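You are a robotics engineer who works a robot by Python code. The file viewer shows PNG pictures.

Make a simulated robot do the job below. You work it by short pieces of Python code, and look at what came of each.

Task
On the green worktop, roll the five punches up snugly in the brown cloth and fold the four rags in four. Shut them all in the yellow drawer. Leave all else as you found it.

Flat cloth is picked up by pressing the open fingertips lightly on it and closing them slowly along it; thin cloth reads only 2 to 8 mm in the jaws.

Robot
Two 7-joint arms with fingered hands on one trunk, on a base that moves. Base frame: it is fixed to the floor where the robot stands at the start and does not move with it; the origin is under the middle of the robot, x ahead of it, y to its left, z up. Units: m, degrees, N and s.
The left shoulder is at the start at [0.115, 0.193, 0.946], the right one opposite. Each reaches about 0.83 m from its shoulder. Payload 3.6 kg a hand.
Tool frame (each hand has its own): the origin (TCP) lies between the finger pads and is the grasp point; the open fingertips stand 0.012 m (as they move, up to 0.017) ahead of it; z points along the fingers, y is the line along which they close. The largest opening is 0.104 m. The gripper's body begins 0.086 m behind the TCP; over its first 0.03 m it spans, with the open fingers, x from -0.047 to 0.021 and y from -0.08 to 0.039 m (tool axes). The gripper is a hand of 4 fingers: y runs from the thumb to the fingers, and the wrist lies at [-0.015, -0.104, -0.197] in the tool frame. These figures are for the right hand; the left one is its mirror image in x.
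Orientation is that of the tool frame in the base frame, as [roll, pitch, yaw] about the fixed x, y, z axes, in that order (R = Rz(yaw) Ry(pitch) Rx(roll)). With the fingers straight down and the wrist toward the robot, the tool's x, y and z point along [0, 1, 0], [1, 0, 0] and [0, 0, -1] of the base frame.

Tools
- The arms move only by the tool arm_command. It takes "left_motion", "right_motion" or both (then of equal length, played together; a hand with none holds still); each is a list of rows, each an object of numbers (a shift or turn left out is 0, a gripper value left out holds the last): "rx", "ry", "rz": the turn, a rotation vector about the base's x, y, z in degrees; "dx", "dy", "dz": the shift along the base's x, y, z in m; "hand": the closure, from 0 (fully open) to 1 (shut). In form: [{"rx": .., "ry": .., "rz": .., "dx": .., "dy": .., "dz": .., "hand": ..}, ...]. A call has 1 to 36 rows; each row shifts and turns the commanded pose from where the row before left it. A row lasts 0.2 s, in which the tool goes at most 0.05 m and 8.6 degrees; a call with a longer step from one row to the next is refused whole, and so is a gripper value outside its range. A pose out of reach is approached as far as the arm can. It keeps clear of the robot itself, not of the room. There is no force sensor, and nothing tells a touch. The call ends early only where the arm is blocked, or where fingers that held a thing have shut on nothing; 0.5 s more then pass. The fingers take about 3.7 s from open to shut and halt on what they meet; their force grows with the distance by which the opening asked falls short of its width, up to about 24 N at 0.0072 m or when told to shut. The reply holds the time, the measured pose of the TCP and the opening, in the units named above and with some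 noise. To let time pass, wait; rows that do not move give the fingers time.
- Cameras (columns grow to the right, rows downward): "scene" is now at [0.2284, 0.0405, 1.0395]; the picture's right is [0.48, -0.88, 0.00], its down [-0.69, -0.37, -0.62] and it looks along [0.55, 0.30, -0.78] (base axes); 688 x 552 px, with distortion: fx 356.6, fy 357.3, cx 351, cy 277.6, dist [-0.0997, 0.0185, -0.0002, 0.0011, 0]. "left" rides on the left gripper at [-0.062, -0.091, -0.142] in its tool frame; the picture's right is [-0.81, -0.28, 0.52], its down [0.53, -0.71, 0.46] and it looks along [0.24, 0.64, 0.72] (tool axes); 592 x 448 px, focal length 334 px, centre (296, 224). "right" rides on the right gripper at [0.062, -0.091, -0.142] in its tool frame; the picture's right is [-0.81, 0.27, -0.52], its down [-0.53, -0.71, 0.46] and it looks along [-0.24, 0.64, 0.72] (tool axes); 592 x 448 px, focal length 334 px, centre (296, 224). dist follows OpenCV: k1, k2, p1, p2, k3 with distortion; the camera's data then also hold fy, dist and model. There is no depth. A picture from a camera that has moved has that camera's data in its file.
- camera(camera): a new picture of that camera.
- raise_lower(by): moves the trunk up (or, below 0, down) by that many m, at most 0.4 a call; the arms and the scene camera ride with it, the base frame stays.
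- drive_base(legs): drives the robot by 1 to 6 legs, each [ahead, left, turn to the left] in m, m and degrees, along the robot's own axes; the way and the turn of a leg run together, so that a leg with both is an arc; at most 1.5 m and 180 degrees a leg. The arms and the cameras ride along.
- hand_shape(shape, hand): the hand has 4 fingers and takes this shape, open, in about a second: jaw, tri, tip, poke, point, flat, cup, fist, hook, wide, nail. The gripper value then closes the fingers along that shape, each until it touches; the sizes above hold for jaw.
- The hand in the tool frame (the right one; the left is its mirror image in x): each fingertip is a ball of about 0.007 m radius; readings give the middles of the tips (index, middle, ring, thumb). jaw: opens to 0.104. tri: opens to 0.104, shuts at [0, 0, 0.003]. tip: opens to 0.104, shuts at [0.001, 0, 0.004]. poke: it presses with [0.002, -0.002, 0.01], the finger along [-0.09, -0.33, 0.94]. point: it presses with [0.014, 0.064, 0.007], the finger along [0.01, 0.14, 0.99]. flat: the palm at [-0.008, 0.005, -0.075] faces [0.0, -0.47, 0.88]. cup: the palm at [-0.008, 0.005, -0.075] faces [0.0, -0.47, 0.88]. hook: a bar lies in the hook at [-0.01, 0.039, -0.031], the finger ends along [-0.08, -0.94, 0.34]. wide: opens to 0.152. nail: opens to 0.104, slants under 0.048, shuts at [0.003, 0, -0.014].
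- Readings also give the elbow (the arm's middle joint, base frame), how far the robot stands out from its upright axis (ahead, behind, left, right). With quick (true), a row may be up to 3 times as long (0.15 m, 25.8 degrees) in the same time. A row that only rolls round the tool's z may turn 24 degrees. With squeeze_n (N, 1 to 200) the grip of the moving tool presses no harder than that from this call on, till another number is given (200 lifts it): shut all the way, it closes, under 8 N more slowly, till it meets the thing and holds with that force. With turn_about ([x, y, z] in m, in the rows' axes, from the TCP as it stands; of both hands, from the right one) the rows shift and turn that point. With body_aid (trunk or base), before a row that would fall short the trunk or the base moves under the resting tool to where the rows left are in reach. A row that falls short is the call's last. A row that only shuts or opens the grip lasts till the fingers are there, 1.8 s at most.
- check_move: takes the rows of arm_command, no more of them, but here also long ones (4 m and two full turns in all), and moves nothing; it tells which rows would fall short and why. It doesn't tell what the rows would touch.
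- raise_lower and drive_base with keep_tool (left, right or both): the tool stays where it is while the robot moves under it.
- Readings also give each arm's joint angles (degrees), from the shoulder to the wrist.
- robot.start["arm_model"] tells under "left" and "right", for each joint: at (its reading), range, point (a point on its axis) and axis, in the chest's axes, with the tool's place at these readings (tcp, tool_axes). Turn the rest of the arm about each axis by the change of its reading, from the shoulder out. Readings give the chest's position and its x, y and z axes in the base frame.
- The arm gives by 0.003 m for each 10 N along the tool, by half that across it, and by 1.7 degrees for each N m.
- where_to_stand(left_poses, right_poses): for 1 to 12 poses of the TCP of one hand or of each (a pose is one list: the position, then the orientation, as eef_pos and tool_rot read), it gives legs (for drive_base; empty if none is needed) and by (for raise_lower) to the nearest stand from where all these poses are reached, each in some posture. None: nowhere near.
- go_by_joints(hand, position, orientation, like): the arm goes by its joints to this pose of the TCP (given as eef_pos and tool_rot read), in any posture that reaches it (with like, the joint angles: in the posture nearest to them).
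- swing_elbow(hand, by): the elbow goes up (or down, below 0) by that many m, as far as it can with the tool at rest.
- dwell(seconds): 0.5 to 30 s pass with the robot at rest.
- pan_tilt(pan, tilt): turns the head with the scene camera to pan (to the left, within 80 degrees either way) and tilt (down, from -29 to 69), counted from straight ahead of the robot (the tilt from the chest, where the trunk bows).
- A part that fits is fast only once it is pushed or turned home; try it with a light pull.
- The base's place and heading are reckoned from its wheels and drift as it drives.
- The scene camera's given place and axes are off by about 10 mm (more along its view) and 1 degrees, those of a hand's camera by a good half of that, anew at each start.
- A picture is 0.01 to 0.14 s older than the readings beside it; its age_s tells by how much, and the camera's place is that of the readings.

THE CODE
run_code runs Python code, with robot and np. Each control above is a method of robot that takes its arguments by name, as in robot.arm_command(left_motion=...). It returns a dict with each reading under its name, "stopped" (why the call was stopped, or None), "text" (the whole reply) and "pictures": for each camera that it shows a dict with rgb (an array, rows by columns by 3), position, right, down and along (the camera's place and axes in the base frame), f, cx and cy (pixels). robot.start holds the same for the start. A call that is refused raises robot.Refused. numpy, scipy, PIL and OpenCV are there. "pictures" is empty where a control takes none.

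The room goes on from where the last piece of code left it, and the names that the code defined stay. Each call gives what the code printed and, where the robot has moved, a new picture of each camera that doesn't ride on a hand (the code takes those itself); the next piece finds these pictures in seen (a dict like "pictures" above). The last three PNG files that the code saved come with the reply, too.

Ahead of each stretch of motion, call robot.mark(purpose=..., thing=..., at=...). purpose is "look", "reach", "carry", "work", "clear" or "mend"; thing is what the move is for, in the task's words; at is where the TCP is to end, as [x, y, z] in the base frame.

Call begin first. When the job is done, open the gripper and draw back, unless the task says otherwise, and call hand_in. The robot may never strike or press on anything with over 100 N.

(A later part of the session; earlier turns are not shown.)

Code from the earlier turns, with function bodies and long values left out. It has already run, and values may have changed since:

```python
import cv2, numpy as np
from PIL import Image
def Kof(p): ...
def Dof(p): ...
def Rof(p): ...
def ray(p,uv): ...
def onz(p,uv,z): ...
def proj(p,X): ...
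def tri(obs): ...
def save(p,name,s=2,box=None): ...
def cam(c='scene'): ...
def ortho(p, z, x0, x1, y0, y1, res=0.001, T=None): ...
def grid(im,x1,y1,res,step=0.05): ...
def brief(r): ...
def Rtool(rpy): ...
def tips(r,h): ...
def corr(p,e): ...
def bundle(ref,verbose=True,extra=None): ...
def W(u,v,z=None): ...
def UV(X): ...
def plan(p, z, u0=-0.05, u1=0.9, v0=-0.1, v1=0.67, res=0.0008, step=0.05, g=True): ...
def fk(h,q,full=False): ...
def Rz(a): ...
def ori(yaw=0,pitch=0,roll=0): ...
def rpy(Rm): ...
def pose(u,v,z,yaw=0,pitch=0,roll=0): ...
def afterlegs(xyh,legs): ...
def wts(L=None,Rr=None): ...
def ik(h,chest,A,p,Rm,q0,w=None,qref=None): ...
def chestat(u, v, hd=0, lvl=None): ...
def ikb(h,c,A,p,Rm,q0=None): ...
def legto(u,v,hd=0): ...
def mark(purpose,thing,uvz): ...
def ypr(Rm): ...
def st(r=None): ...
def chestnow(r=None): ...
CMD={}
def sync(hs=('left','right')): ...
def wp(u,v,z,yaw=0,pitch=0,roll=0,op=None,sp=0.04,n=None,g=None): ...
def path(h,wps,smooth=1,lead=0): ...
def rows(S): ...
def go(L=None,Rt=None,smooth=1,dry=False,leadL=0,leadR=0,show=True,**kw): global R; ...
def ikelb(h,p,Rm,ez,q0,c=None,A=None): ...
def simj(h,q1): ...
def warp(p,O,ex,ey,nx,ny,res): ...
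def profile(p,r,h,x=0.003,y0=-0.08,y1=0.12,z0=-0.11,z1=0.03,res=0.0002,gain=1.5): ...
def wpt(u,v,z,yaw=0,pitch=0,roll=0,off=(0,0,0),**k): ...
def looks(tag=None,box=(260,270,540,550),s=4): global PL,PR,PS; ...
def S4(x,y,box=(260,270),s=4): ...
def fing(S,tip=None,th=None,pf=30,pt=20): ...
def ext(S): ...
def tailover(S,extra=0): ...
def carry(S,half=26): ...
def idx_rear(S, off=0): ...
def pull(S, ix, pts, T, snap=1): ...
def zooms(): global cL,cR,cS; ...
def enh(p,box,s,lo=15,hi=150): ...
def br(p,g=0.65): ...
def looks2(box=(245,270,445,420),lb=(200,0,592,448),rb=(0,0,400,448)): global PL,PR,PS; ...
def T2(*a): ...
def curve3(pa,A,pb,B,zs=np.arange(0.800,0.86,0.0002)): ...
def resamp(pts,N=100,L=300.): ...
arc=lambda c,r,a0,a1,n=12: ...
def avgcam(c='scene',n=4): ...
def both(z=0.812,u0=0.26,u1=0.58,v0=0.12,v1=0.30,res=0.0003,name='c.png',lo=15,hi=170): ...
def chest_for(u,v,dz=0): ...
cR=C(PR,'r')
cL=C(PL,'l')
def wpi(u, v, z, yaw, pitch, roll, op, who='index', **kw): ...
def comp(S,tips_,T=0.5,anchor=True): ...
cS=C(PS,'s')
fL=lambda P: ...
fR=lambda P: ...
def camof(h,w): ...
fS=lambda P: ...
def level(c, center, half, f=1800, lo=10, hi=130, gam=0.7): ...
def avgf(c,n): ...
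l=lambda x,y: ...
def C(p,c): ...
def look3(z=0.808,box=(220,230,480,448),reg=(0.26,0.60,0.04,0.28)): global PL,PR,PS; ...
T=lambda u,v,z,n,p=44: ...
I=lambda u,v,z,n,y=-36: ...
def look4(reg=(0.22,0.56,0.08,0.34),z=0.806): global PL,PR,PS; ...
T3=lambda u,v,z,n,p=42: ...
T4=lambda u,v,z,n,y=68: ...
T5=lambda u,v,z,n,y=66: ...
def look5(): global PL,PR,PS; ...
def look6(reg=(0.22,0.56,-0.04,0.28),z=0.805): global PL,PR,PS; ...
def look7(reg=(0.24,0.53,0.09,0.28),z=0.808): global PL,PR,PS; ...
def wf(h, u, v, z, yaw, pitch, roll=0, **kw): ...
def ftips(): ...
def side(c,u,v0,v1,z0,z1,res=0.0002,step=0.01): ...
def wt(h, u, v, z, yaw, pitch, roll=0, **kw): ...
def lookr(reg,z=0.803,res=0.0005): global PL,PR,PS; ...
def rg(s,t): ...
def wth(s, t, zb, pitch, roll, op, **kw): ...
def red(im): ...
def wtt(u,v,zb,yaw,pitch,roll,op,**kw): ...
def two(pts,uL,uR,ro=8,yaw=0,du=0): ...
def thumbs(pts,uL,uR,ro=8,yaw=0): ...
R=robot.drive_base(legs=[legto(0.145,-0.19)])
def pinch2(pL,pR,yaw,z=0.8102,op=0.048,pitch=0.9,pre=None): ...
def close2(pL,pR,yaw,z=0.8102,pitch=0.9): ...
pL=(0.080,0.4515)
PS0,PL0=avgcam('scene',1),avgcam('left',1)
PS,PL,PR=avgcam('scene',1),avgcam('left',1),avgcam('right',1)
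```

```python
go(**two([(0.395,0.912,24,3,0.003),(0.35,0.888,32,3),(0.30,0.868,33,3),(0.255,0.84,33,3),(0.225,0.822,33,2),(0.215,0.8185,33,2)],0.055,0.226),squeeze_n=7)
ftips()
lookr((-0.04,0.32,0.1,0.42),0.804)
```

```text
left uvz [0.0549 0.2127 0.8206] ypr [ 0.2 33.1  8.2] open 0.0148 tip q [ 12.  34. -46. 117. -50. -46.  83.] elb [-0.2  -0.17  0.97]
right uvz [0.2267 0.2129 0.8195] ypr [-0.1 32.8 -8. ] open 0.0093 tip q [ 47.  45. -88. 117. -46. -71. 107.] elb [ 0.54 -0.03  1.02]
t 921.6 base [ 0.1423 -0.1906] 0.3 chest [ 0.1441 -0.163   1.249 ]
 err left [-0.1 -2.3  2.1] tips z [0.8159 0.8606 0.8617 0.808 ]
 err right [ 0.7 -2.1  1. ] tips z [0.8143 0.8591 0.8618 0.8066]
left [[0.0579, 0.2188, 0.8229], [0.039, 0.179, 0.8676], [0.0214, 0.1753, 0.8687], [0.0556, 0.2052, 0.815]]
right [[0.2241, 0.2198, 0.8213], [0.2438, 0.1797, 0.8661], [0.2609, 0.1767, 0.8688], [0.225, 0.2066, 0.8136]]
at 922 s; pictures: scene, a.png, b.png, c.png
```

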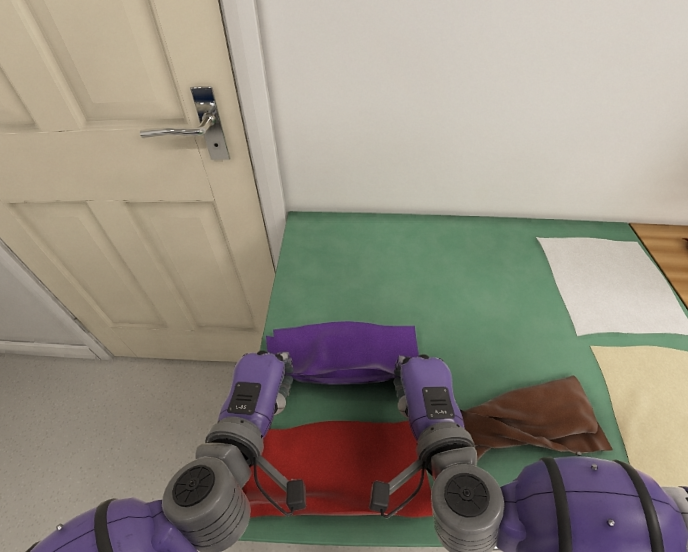

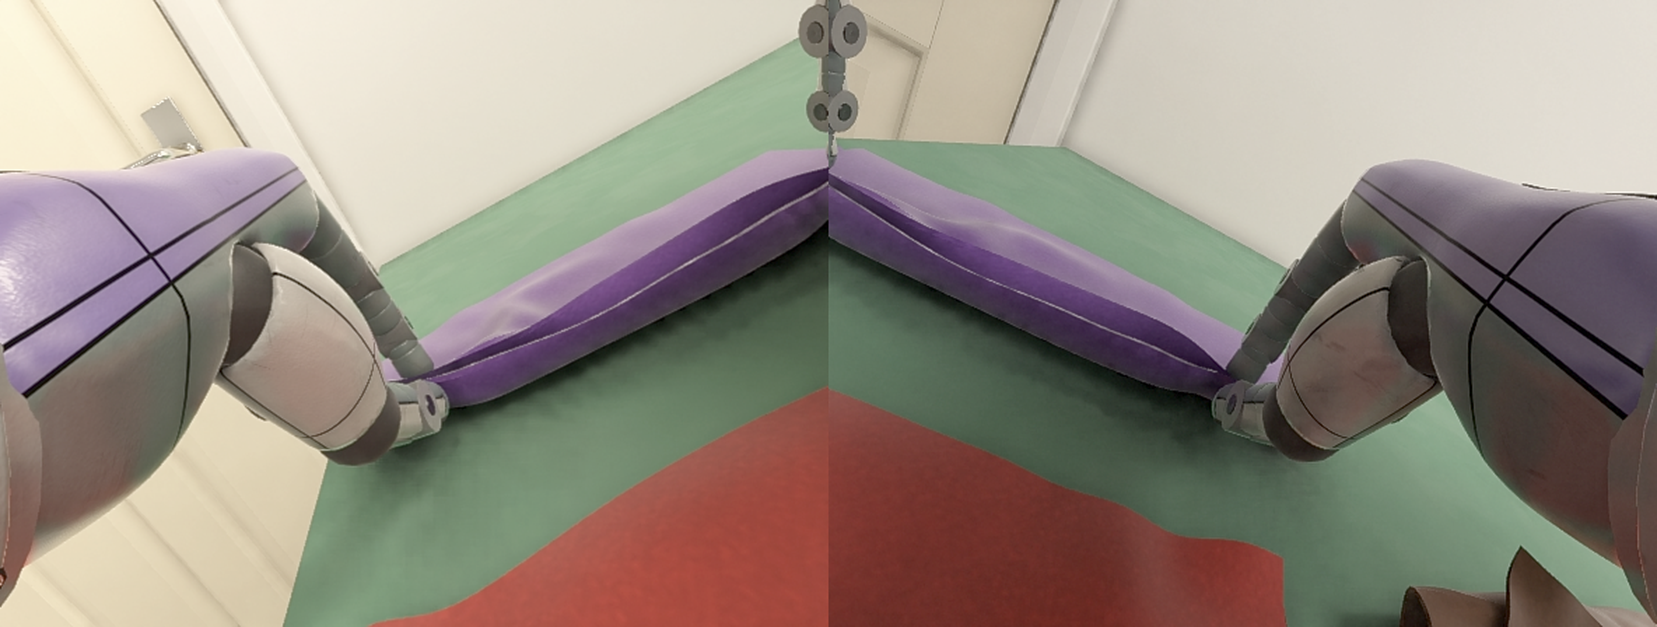

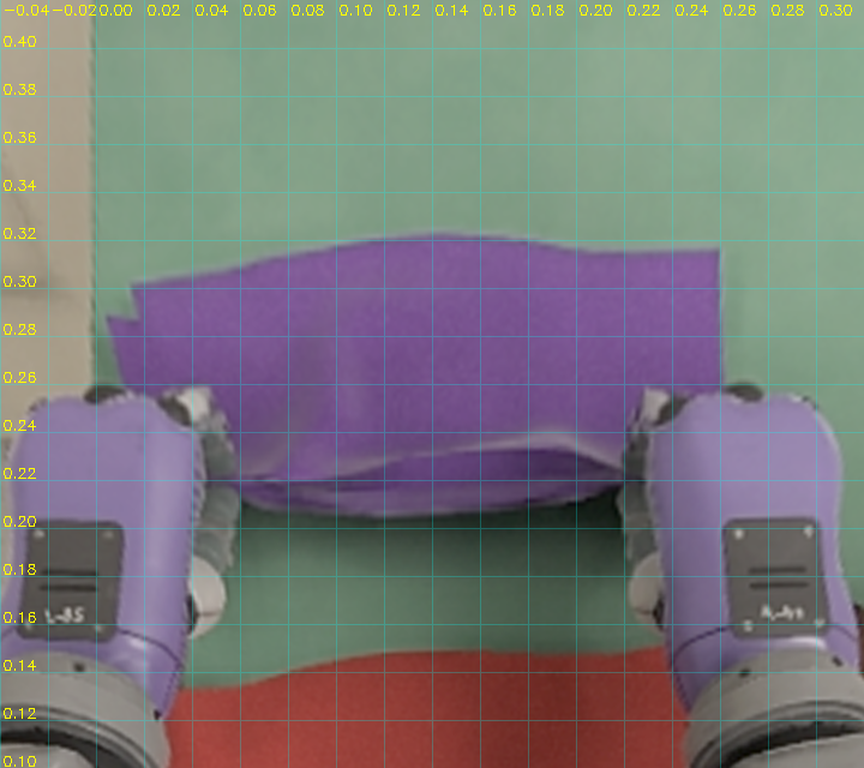

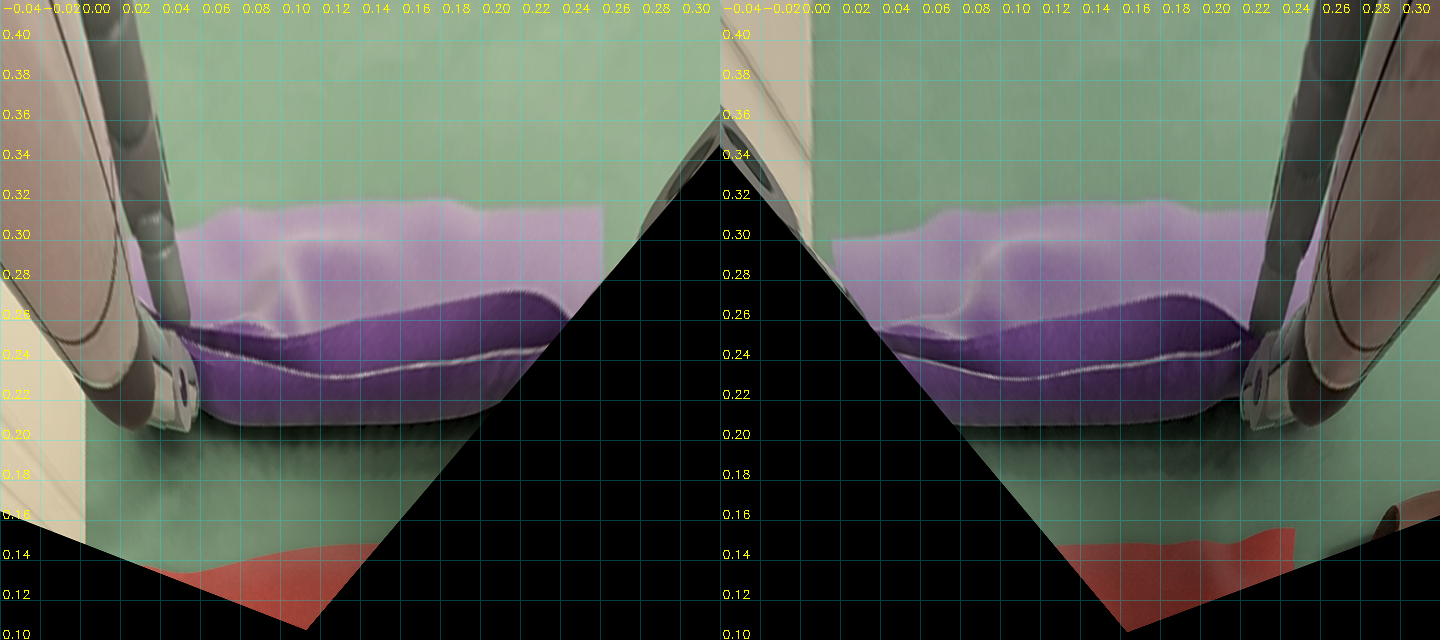

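```python
mark('clear','purple rag',(0.25,0.24,0.89))
a=thumbs([(0.207,0.8135,33,0.03,5),(0.192,0.8135,31,0.042,3),(0.178,0.826,27,0.044,2),(0.178,0.86,18,0.040,3)],0.056,0.225)
a['L']+=[wp(0.045,0.23,0.89,0,8,8,op=0.036,n=3)];a['Rt']+=[wp(0.235,0.23,0.89,0,8,-8,op=0.036,n=3)]
go(**a,squeeze_n=7)
lookr((-0.04,0.32,0.1,0.42),0.804)
```

```text
left uvz [0.0451 0.228  0.8912] ypr [0.2 8.1 8. ] open 0.036 tip q [ 33.  37. -42. 131.   5. -78.  57.] elb [-0.22 -0.07  0.99]
right uvz [0.2354 0.228  0.8915] ypr [-0.1  8.1 -8. ] open 0.0354 tip q [ 63.  50. -77. 131.   8. -76.  86.] elb [0.56 0.02 1.08]
t 925.3 base [ 0.1423 -0.1906] 0.3 chest [ 0.1442 -0.1629  1.2491]
 err left [ 0.1 -2.   1.2] tips z [0.884  0.9286 0.9344 0.877 ]
 err right [ 0.4 -2.   1.5] tips z [0.8836 0.9308 0.9338 0.8781]
at 925 s; pictures: scene, a.png, b.png, c.png
```

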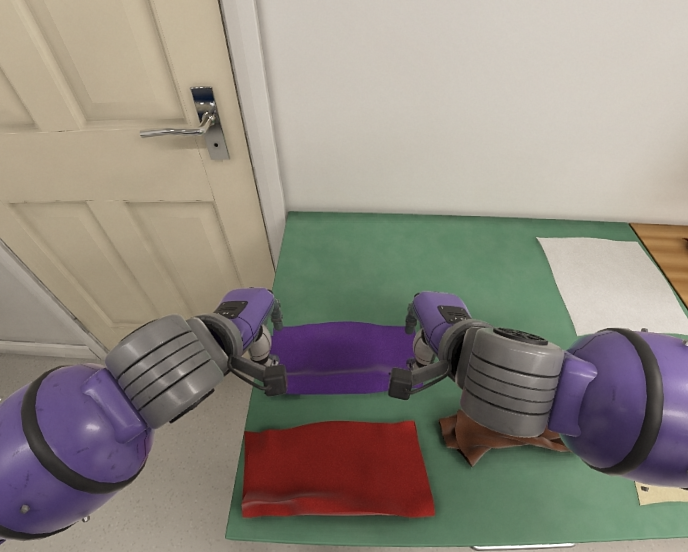

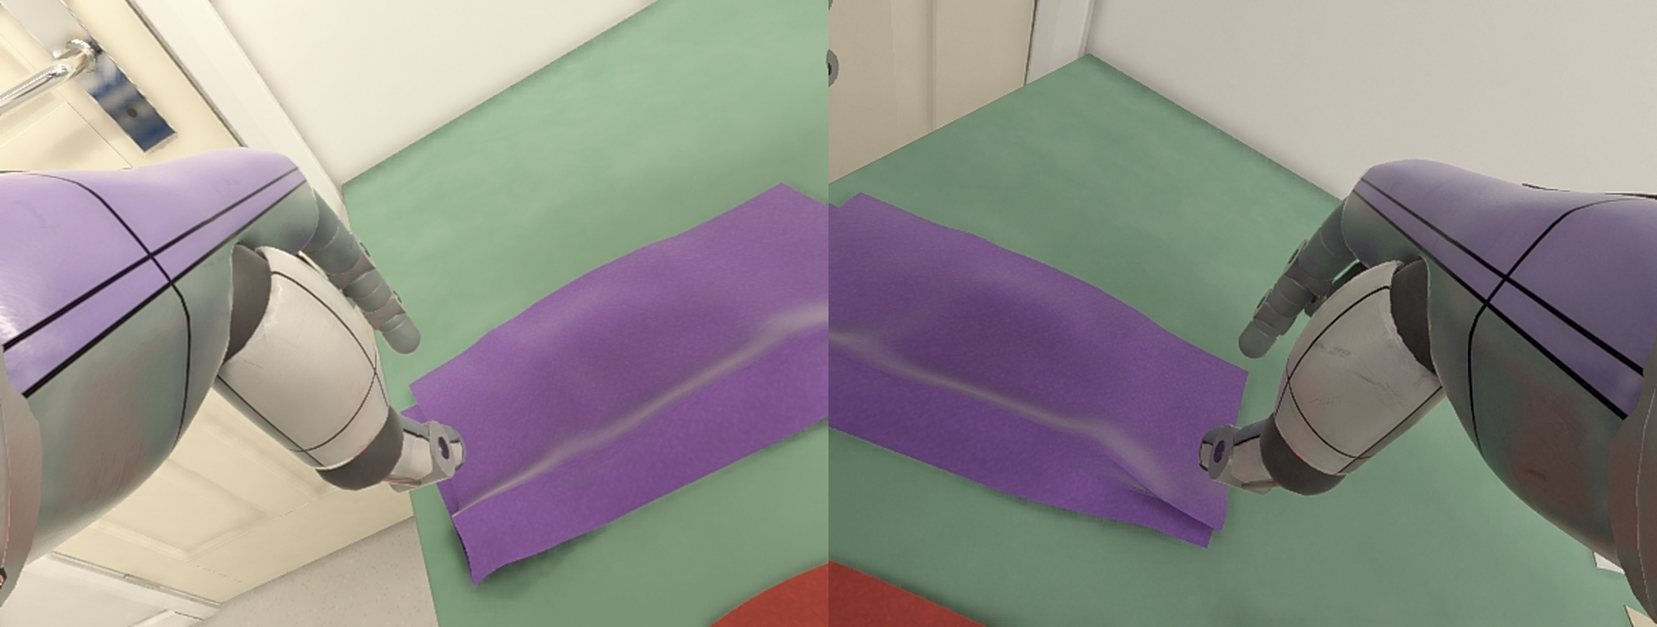

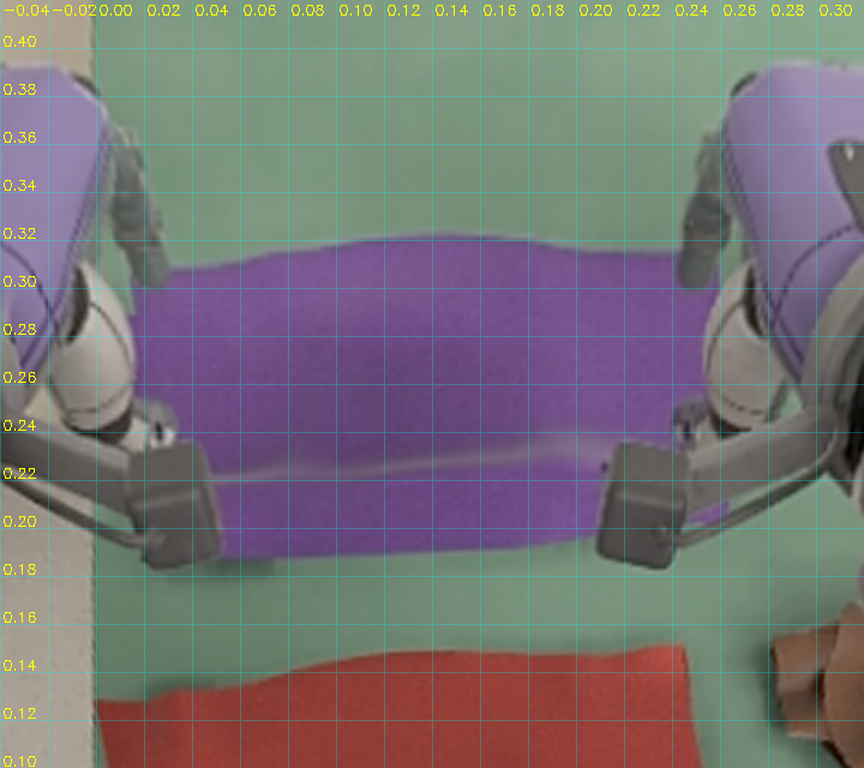

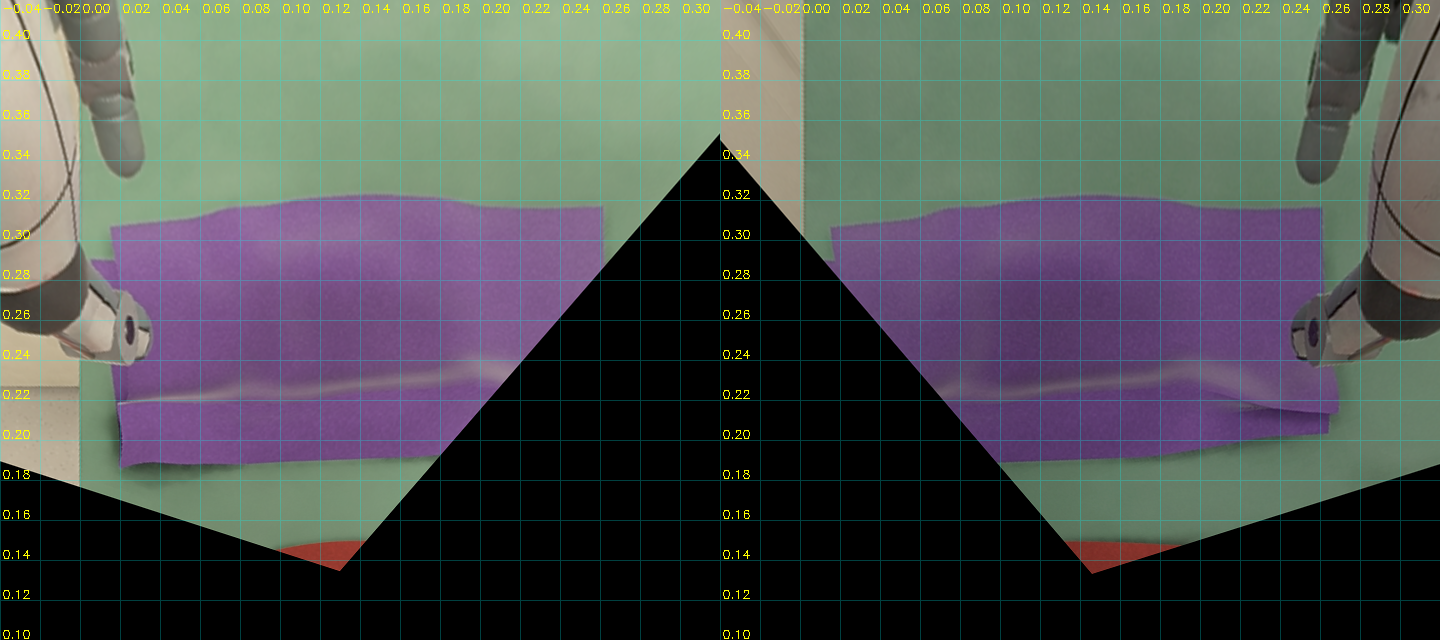

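```python
p=robot.start['pictures'];print(p.keys())
save(p['scene'],'a.png',1.6)
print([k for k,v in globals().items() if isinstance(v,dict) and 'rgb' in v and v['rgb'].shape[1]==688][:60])
```

```text
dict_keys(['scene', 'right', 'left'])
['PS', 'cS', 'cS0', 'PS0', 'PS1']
at 925 s; pictures: a.png
```

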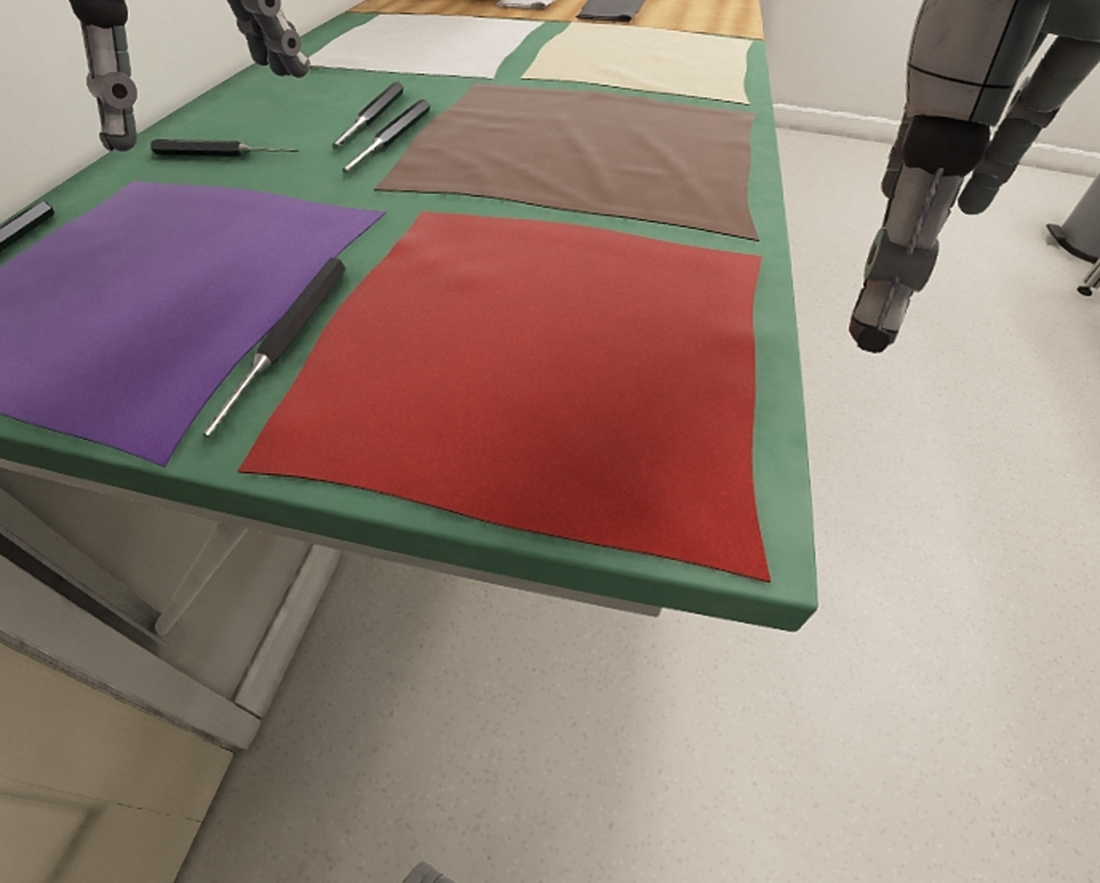

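```python
robot.mark(purpose='look',thing='the way to the cream rag and the white rag',at=[float(a) for a in R['right_eef_pos']])
R=robot.pan_tilt(pan=-52,tilt=28)
PS=avgcam('scene',2);save(PS,'a.png',2)
```

```text
at 927 s; pictures: scene, a.png
```

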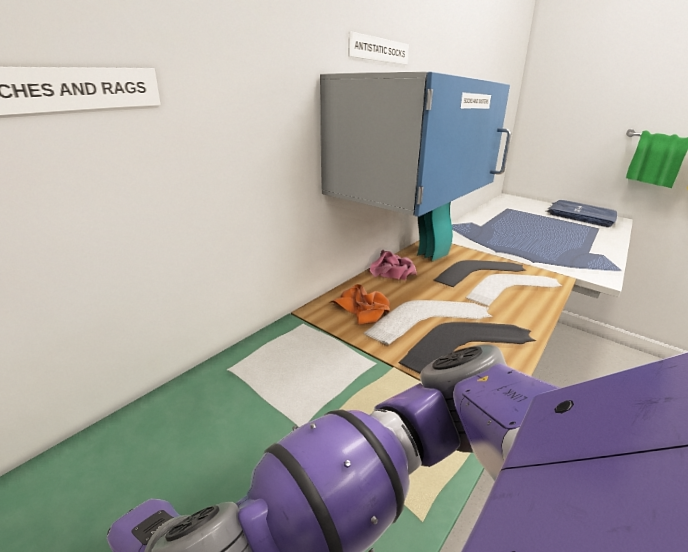

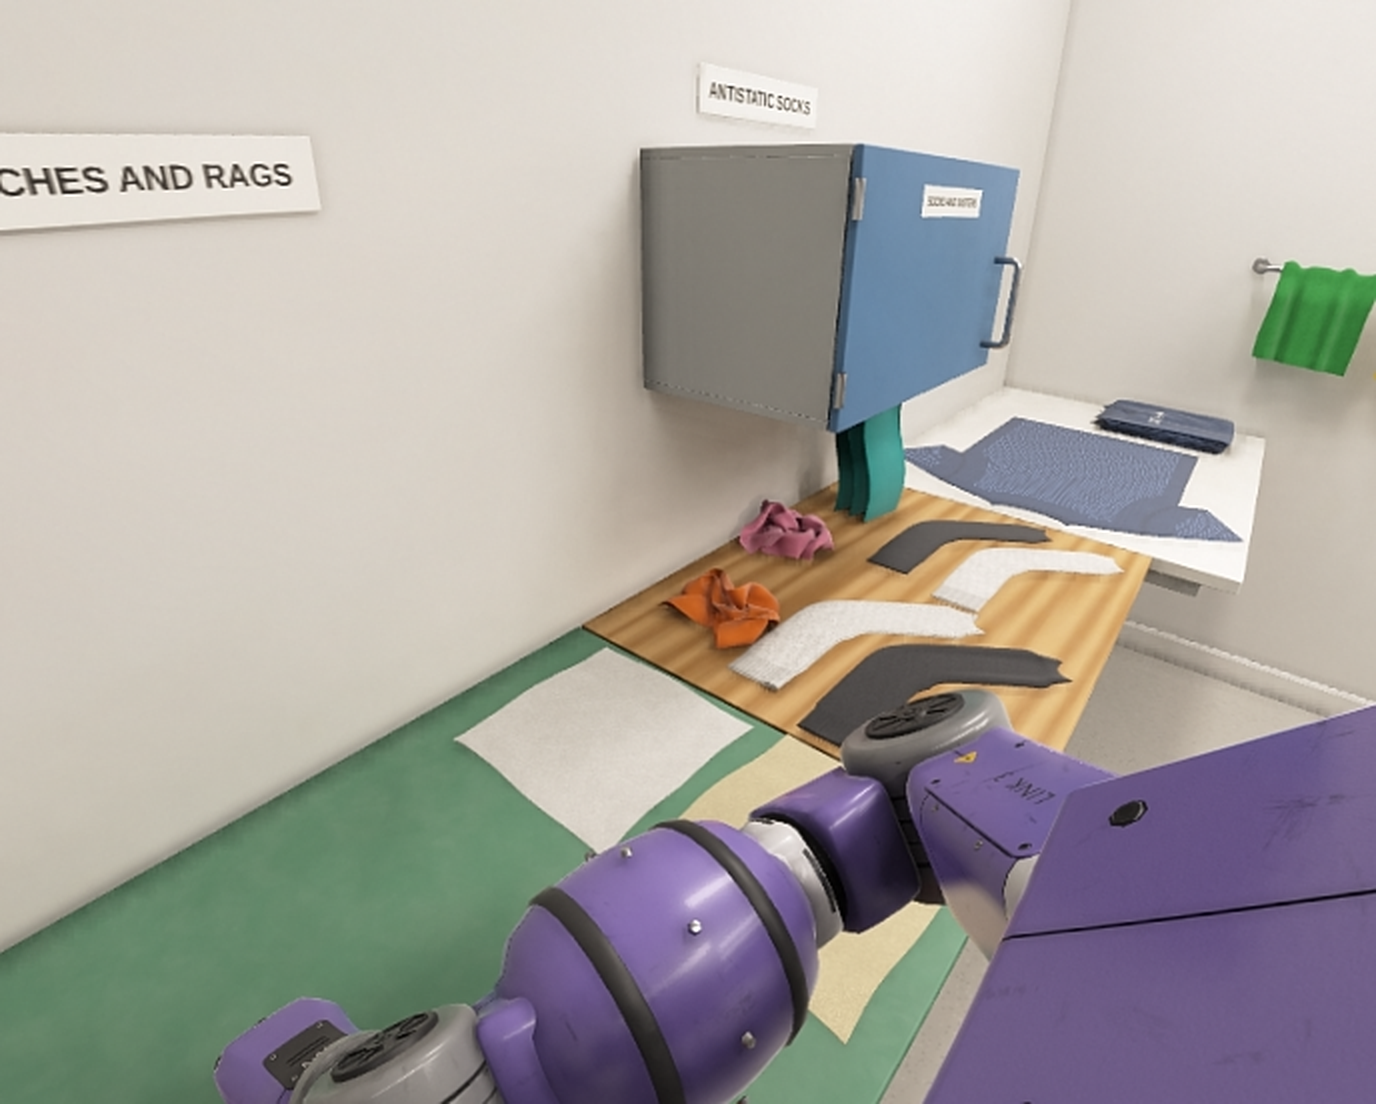

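```python
c=C(PS,'s')
def ray(c,px):
    X=onz(c,px,c['position'][2]-1.0) if False else None
P0_=np.array(c['position'])
def onplane(c,px,axis,val):
    from scipy.optimize import least_squares
    def mk(x):
        a=list(x);a.insert(axis,val);return W(*a)
    s=least_squares(lambda x:np.ravel(proj(c,mk(x)[None]))-np.array(px),[0.9,1.1] if axis==1 else [0.4,1.1]);return UV(mk(s.x))
a=onplane(c,(322.5,194),1,0.622);b=onplane(c,(320,75),1,0.622);print(a,b)
print(onplane(c,(417,216),0,a[0]),onplane(c,(431,72),0,a[0]))
for px in [(291,314),(575,278),(400,362),(365,334),(333,302)]: print(UV(onz(c,px,0.8)))
```

```text
[0.9665 0.622  1.121 ] [0.9636 0.622  1.4202]
[0.9665 0.3228 1.1217] [0.9665 0.3217 1.4218]
Traceback (most recent call last):
  File "code318", line 12, in <module>
    for px in [(291,314),(575,278),(400,362),(365,334),(333,302)]: print(UV(onz(c,px,0.8)))
                                                                            ~~~^^^^^^^^^^
  File "code2", line 19, in onz
    return o+d*((z-o[2])/d[:,2])[:,None]
                         ~^^^^^
TypeError: 'NoneType' object is not subscriptable
at 927 s; pictures: none, as the robot has not moved
```

```python
def ray(p,uv):
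    uv=np.array(uv,float).reshape(-1,1,2)
    n=cv2.undistortPointsIter(uv,Kof(p),Dof(p),None,None,(3,100,1e-9)).reshape(-1,2)
    d=np.c_[n,np.ones(len(n))]@Rof(p).T
    return d/np.linalg.norm(d,axis=1,keepdims=True)
mark('reach','cream rag',(0.77,0.14,0.89))
R=robot.pan_tilt(pan=0,tilt=50)
R=robot.drive_base(legs=[legto(0.678,-0.28)]);sync();st()
lookr((0.50,0.86,-0.03,0.60),0.802,0.0007)
```

```text
left uvz [0.5792 0.1349 0.8912] ypr [0.  8.2 8. ] open 0.036 tip q [ 33.  37. -42. 131.   5. -78.  57.] elb [ 0.31 -0.16  0.99]
right uvz [0.7696 0.1344 0.8917] ypr [-0.3  8.2 -8. ] open 0.0351 tip q [ 63.  50. -77. 131.   8. -76.  86.] elb [ 1.09 -0.08  1.08]
t 933.7 base [ 0.6788 -0.2872] 0.5 chest [ 0.6768 -0.2561  1.2491]
at 934 s; pictures: scene, a.png, b.png, c.png
```

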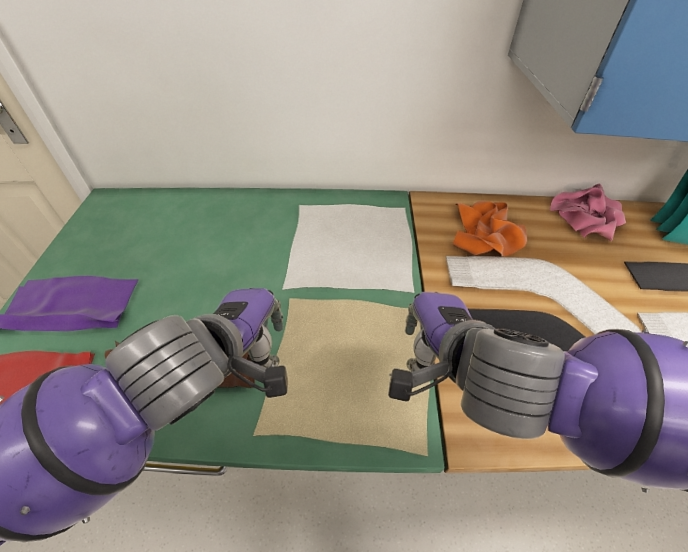

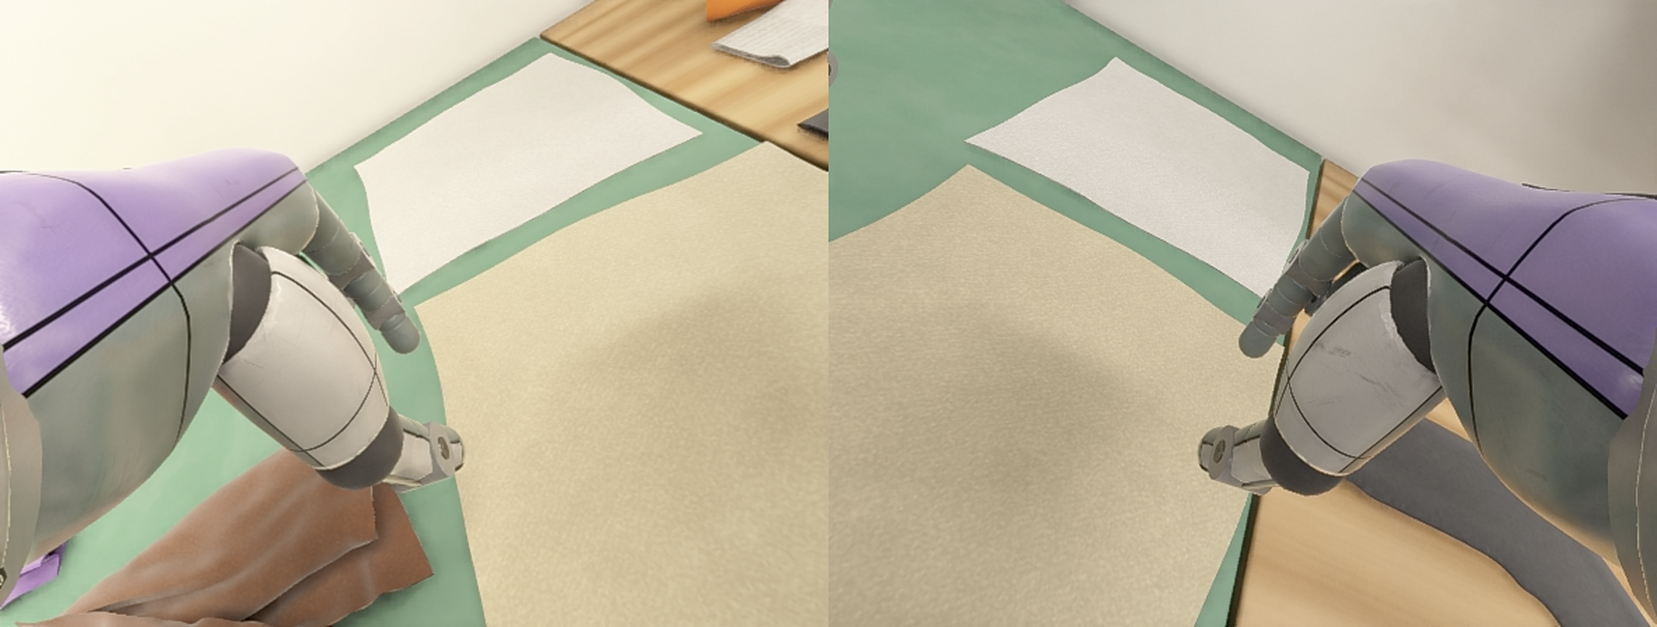

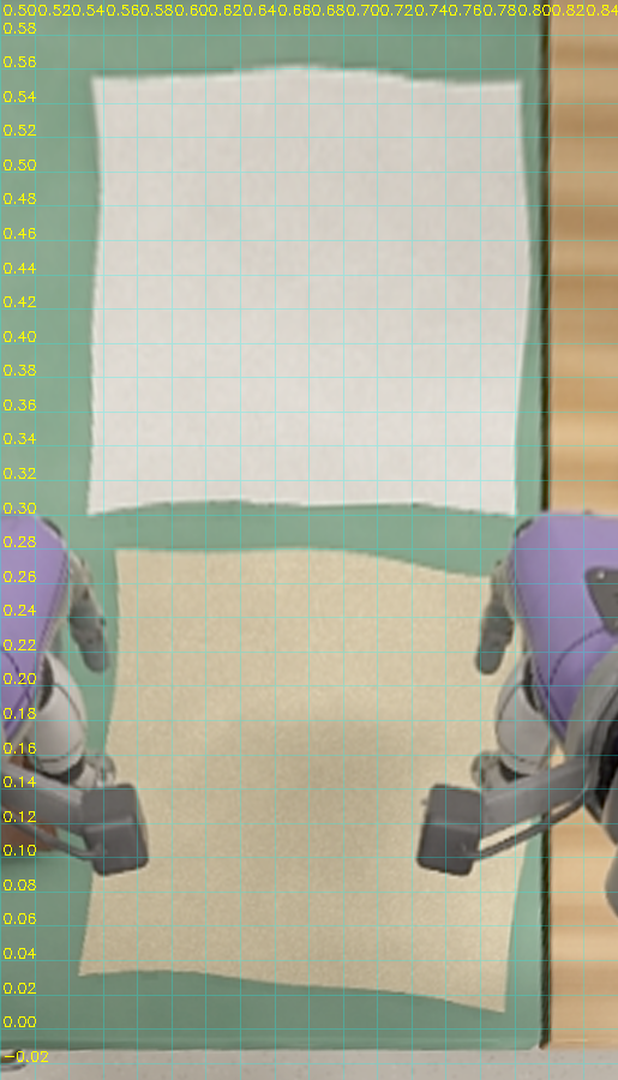

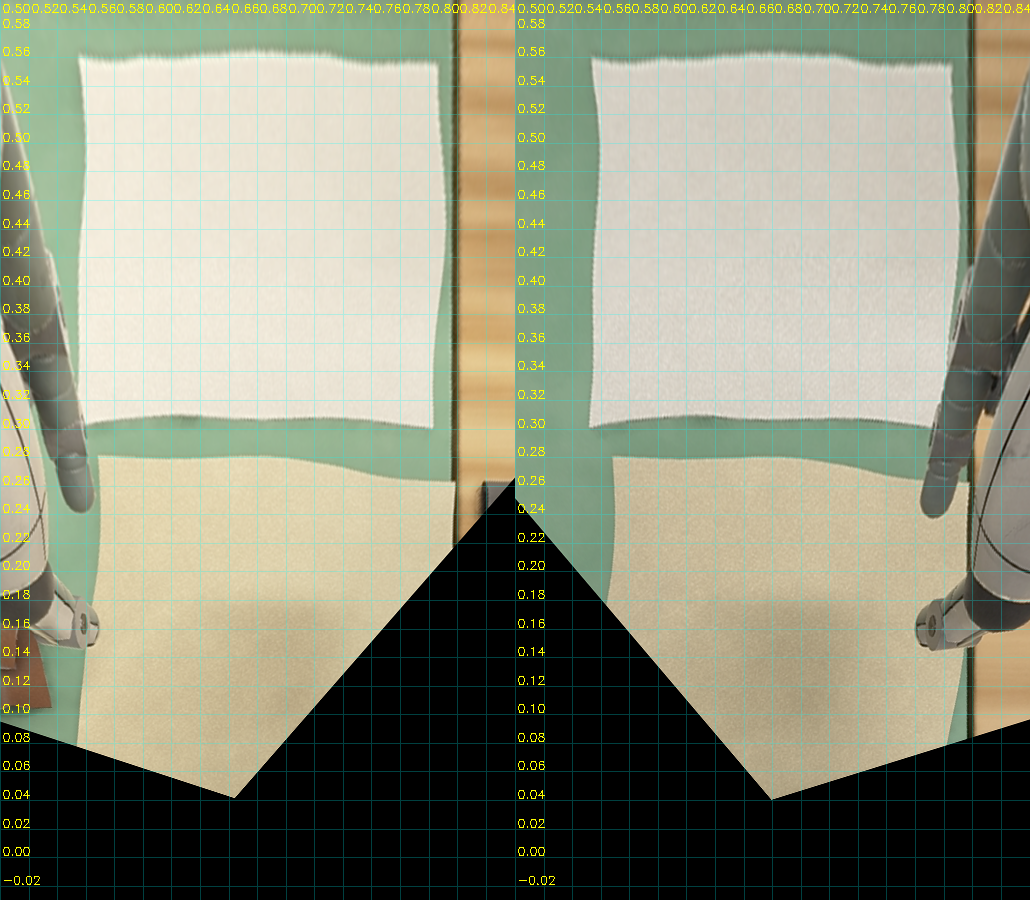

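```python
def hover2(pL,pR,yaw,op=0.038,n=4,z=0.823):
    go(L=[wp(*pL,z,yaw,0.2,8,op=op,n=n),wp(*pL,z,yaw,0.2,8,n=1)],Rt=[wp(*pR,z,yaw,0.2,-8,op=op,n=n),wp(*pR,z,yaw,0.2,-8,n=1)],squeeze_n=7)
    return [UV(R[h+'_eef_pos'])-UV(CMD[h][0]) for h in ('left','right')]
def grip2(pL,pR,yaw,off,z=0.8108,pitch=0.2):
    def seq(p,o,ro):
        q=np.array([*p,z])-o
        return [wp(*q,yaw,pitch,ro,n=3),wp(*q,yaw,pitch,ro,n=1)],[wp(q[0],q[1],q[2]-0.001,yaw,pitch,ro,g=1,n=9),wp(q[0],q[1],q[2]+0.0005,yaw,pitch,ro,g=1,n=2)]
    l,r=seq(pL,off[0],8),seq(pR,off[1],-8)
    go(L=l[0],Rt=r[0],smooth=0,squeeze_n=7);ftips()
    try: go(L=l[1],Rt=r[1],smooth=0,squeeze_n=7)
    except RuntimeError as e: print(e)
    ftips()
def look1(reg,z=0.802):
    global PS,PL,PR
    PS,PL,PR=avgcam('scene',1),avgcam('left',1),avgcam('right',1);zooms()
    save(np.hstack([PL['rgb'],PR['rgb']]),'a.png',1.4)
    save(plan(cS,z,*reg,res=0.0005,step=0.02),'b.png',1.2)
pL,pR=(0.599,0.156),(0.773,0.140)
mark('reach','cream rag',(*pR,0.811))
off=hover2(pL,pR,-5,n=5);print(off)
grip2(pL,pR,-5,off)
look1((0.50,0.86,-0.02,0.32))
```

```text
left uvz [0.5999 0.1566 0.8234] ypr [-5.1  0.3  8.1] open 0.0368 tip q [ 37.  32. -45. 114.  13. -70.  50.] elb [ 0.34 -0.14  0.98]
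right uvz [0.7732 0.1399 0.823 ] ypr [-5.   0.3 -8.1] open 0.0368 tip q [ 60.  45. -78. 119.  11. -72.  88.] elb [ 1.07 -0.08  1.06]
t 935.2 base [ 0.679  -0.2872] 0.5 chest [ 0.6773 -0.2558  1.2489]
 err left [0.9 0.6 0.4] tips z [0.8127 0.8618 0.8681 0.8131]
 err right [ 0.2 -0.1  0. ] tips z [0.812  0.8633 0.8667 0.8134]
[array([0.0009, 0.0006, 0.0004]), array([ 0.0002, -0.0001,  0.    ])]
left uvz [0.5991 0.1561 0.8128] ypr [-5.1  0.4  8.2] open 0.0371 tip q [ 36.  32. -45. 113.  12. -68.  50.] elb [ 0.34 -0.14  0.98]
right uvz [0.7735 0.1403 0.8123] ypr [-4.9  0.5 -8.1] open 0.0371 tip q [ 59.  45. -78. 117.  10. -70.  88.] elb [ 1.07 -0.08  1.06]
t 936.1 base [ 0.679  -0.2872] 0.5 chest [ 0.6774 -0.2564  1.2491]
 err left [1.  0.7 2.4] tips z [0.8022 0.8511 0.8574 0.8025]
 err right [0.7 0.2 1.5] tips z [0.8019 0.8526 0.856  0.8026]
left [[0.6029, 0.181, 0.8092], [0.5835, 0.1529, 0.8581], [0.5652, 0.1514, 0.8644], [0.5976, 0.1291, 0.8095]]
right [[0.7747, 0.1659, 0.8089], [0.7878, 0.1349, 0.8596], [0.805, 0.1302, 0.863], [0.7711, 0.1147, 0.8096]]
left uvz [0.5993 0.1555 0.8108] ypr [-5.   0.3  8.1] open 0.0093 tip q [ 36.  32. -45. 112.  12. -68.  50.] elb [ 0.34 -0.14  0.98]
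right uvz [0.7733 0.1402 0.8117] ypr [-5.   0.4 -8.1] open 0.0078 tip q [ 59.  45. -78. 117.  10. -70.  88.] elb [ 1.07 -0.08  1.06]
t 939.5 base [ 0.679  -0.2872] 0.5 chest [ 0.6774 -0.256   1.2489]
 err left [ 1.2  0.1 -0.1] tips z [0.8024 0.8616 0.866  0.8032]
 err right [0.5 0.1 0.4] tips z [0.8021 0.8623 0.8663 0.8034]
left [[0.6017, 0.1615, 0.8094], [0.5832, 0.1549, 0.8686], [0.5652, 0.154, 0.873], [0.5988, 0.1501, 0.8102]]
right [[0.7718, 0.1458, 0.8091], [0.7896, 0.1374, 0.8693], [0.8075, 0.1328, 0.8733], [0.7722, 0.1319, 0.8104]]
at 939 s; pictures: scene, a.png, b.png
```

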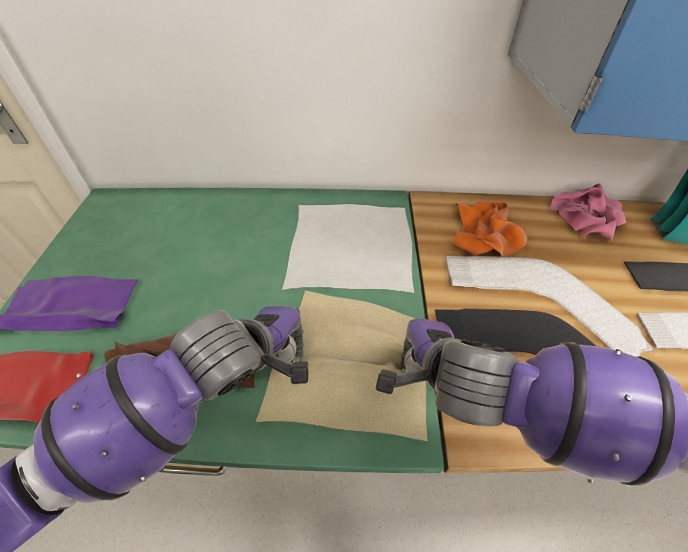

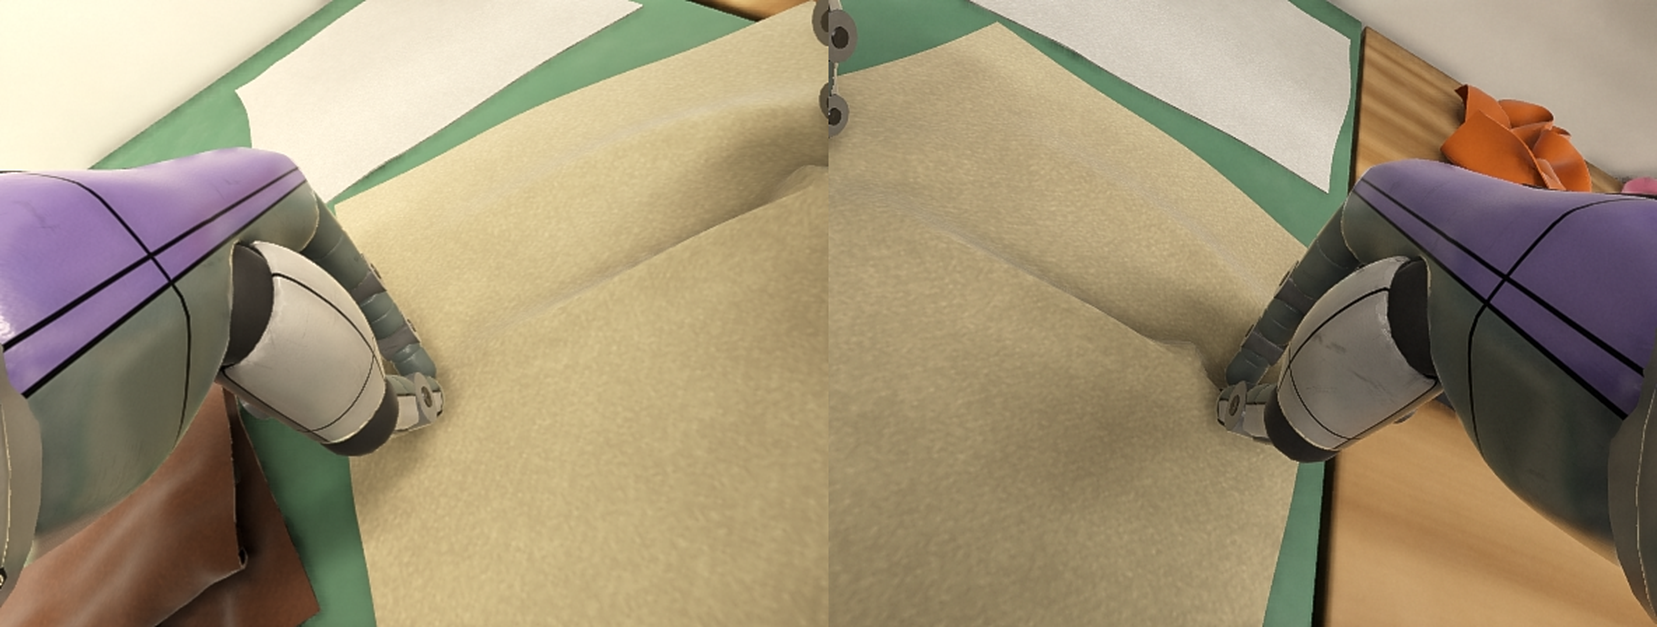

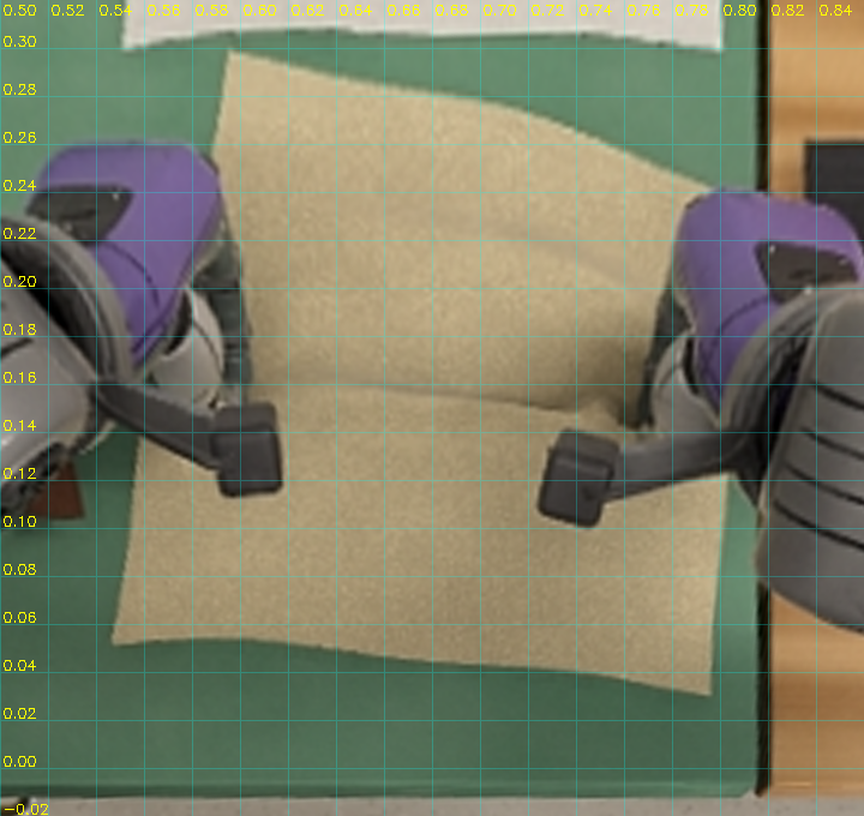

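```python
PL,PR=avgcam('left',3),avgcam('right',3);zooms()
print(R['left_fingertips'],R['right_fingertips'])
Image.fromarray(np.vstack([level(cL,W(0.61,0.156,0.81),(560,260),f=1800,lo=30,hi=230,gam=1.2),level(cR,W(0.76,0.14,0.81),(560,260),f=1800,lo=20,hi=200,gam=1.2)])).save('c.png')
```

```text
[[-0.0017, 0.0061, 0.0017], [0.0077, -0.0017, -0.0595], [0.0247, -0.0042, -0.0664], [0.0001, -0.0055, 0.0006]] [[0.0016, 0.0055, 0.0029], [-0.0082, -0.001, -0.0594], [-0.0257, -0.004, -0.0659], [0.0002, -0.0084, 0.0013]]
at 939 s; pictures: c.png
```

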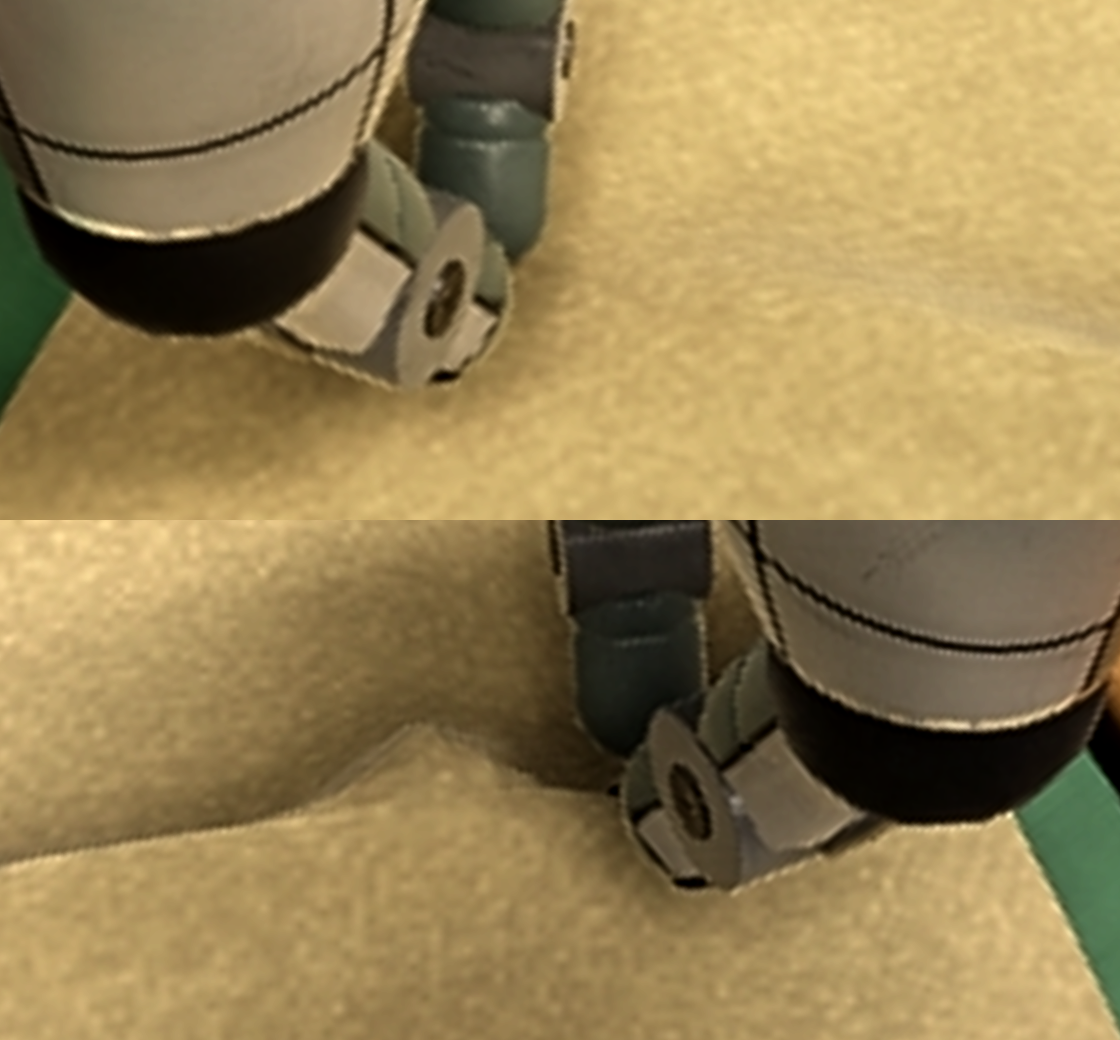

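```python
mark('mend','cream rag',(0.602,0.17,0.826))
go(L=[wp(0.599,0.156,0.824,-5,0.2,8,op=0.012,n=2),wp(0.602,0.169,0.830,-6,-0.2,8,op=0.052,n=7),wp(0.602,0.169,0.830,-6,-0.2,8,n=1)],
   Rt=[wp(0.773,0.140,0.8125,-5,0.2,-8,g=1,n=3),wp(0.773,0.140,0.834,-5,0.2,-8,g=1,n=6)],smooth=0,squeeze_n=7)
look1((0.50,0.86,-0.02,0.32))
```

```text
left uvz [0.6028 0.1694 0.8304] ypr [-6.  -0.2  8.1] open 0.0499 tip q [ 41.  32. -45. 112.  16. -70.  49.] elb [ 0.34 -0.12  0.99]
right uvz [0.7731 0.1406 0.8337] ypr [-4.9  0.4 -8.1] open 0.0078 tip q [ 61.  46. -77. 120.  12. -73.  86.] elb [ 1.07 -0.08  1.06]
t 941.9 base [ 0.679  -0.2872] 0.5 chest [ 0.6774 -0.2556  1.2484]
 err left [0.8 0.4 0.4] tips z [0.819  0.8693 0.874  0.8208]
 err right [ 0.1  0.6 -0.3] tips z [0.8241 0.8843 0.8883 0.8254]
at 942 s; pictures: scene, a.png, b.png
```

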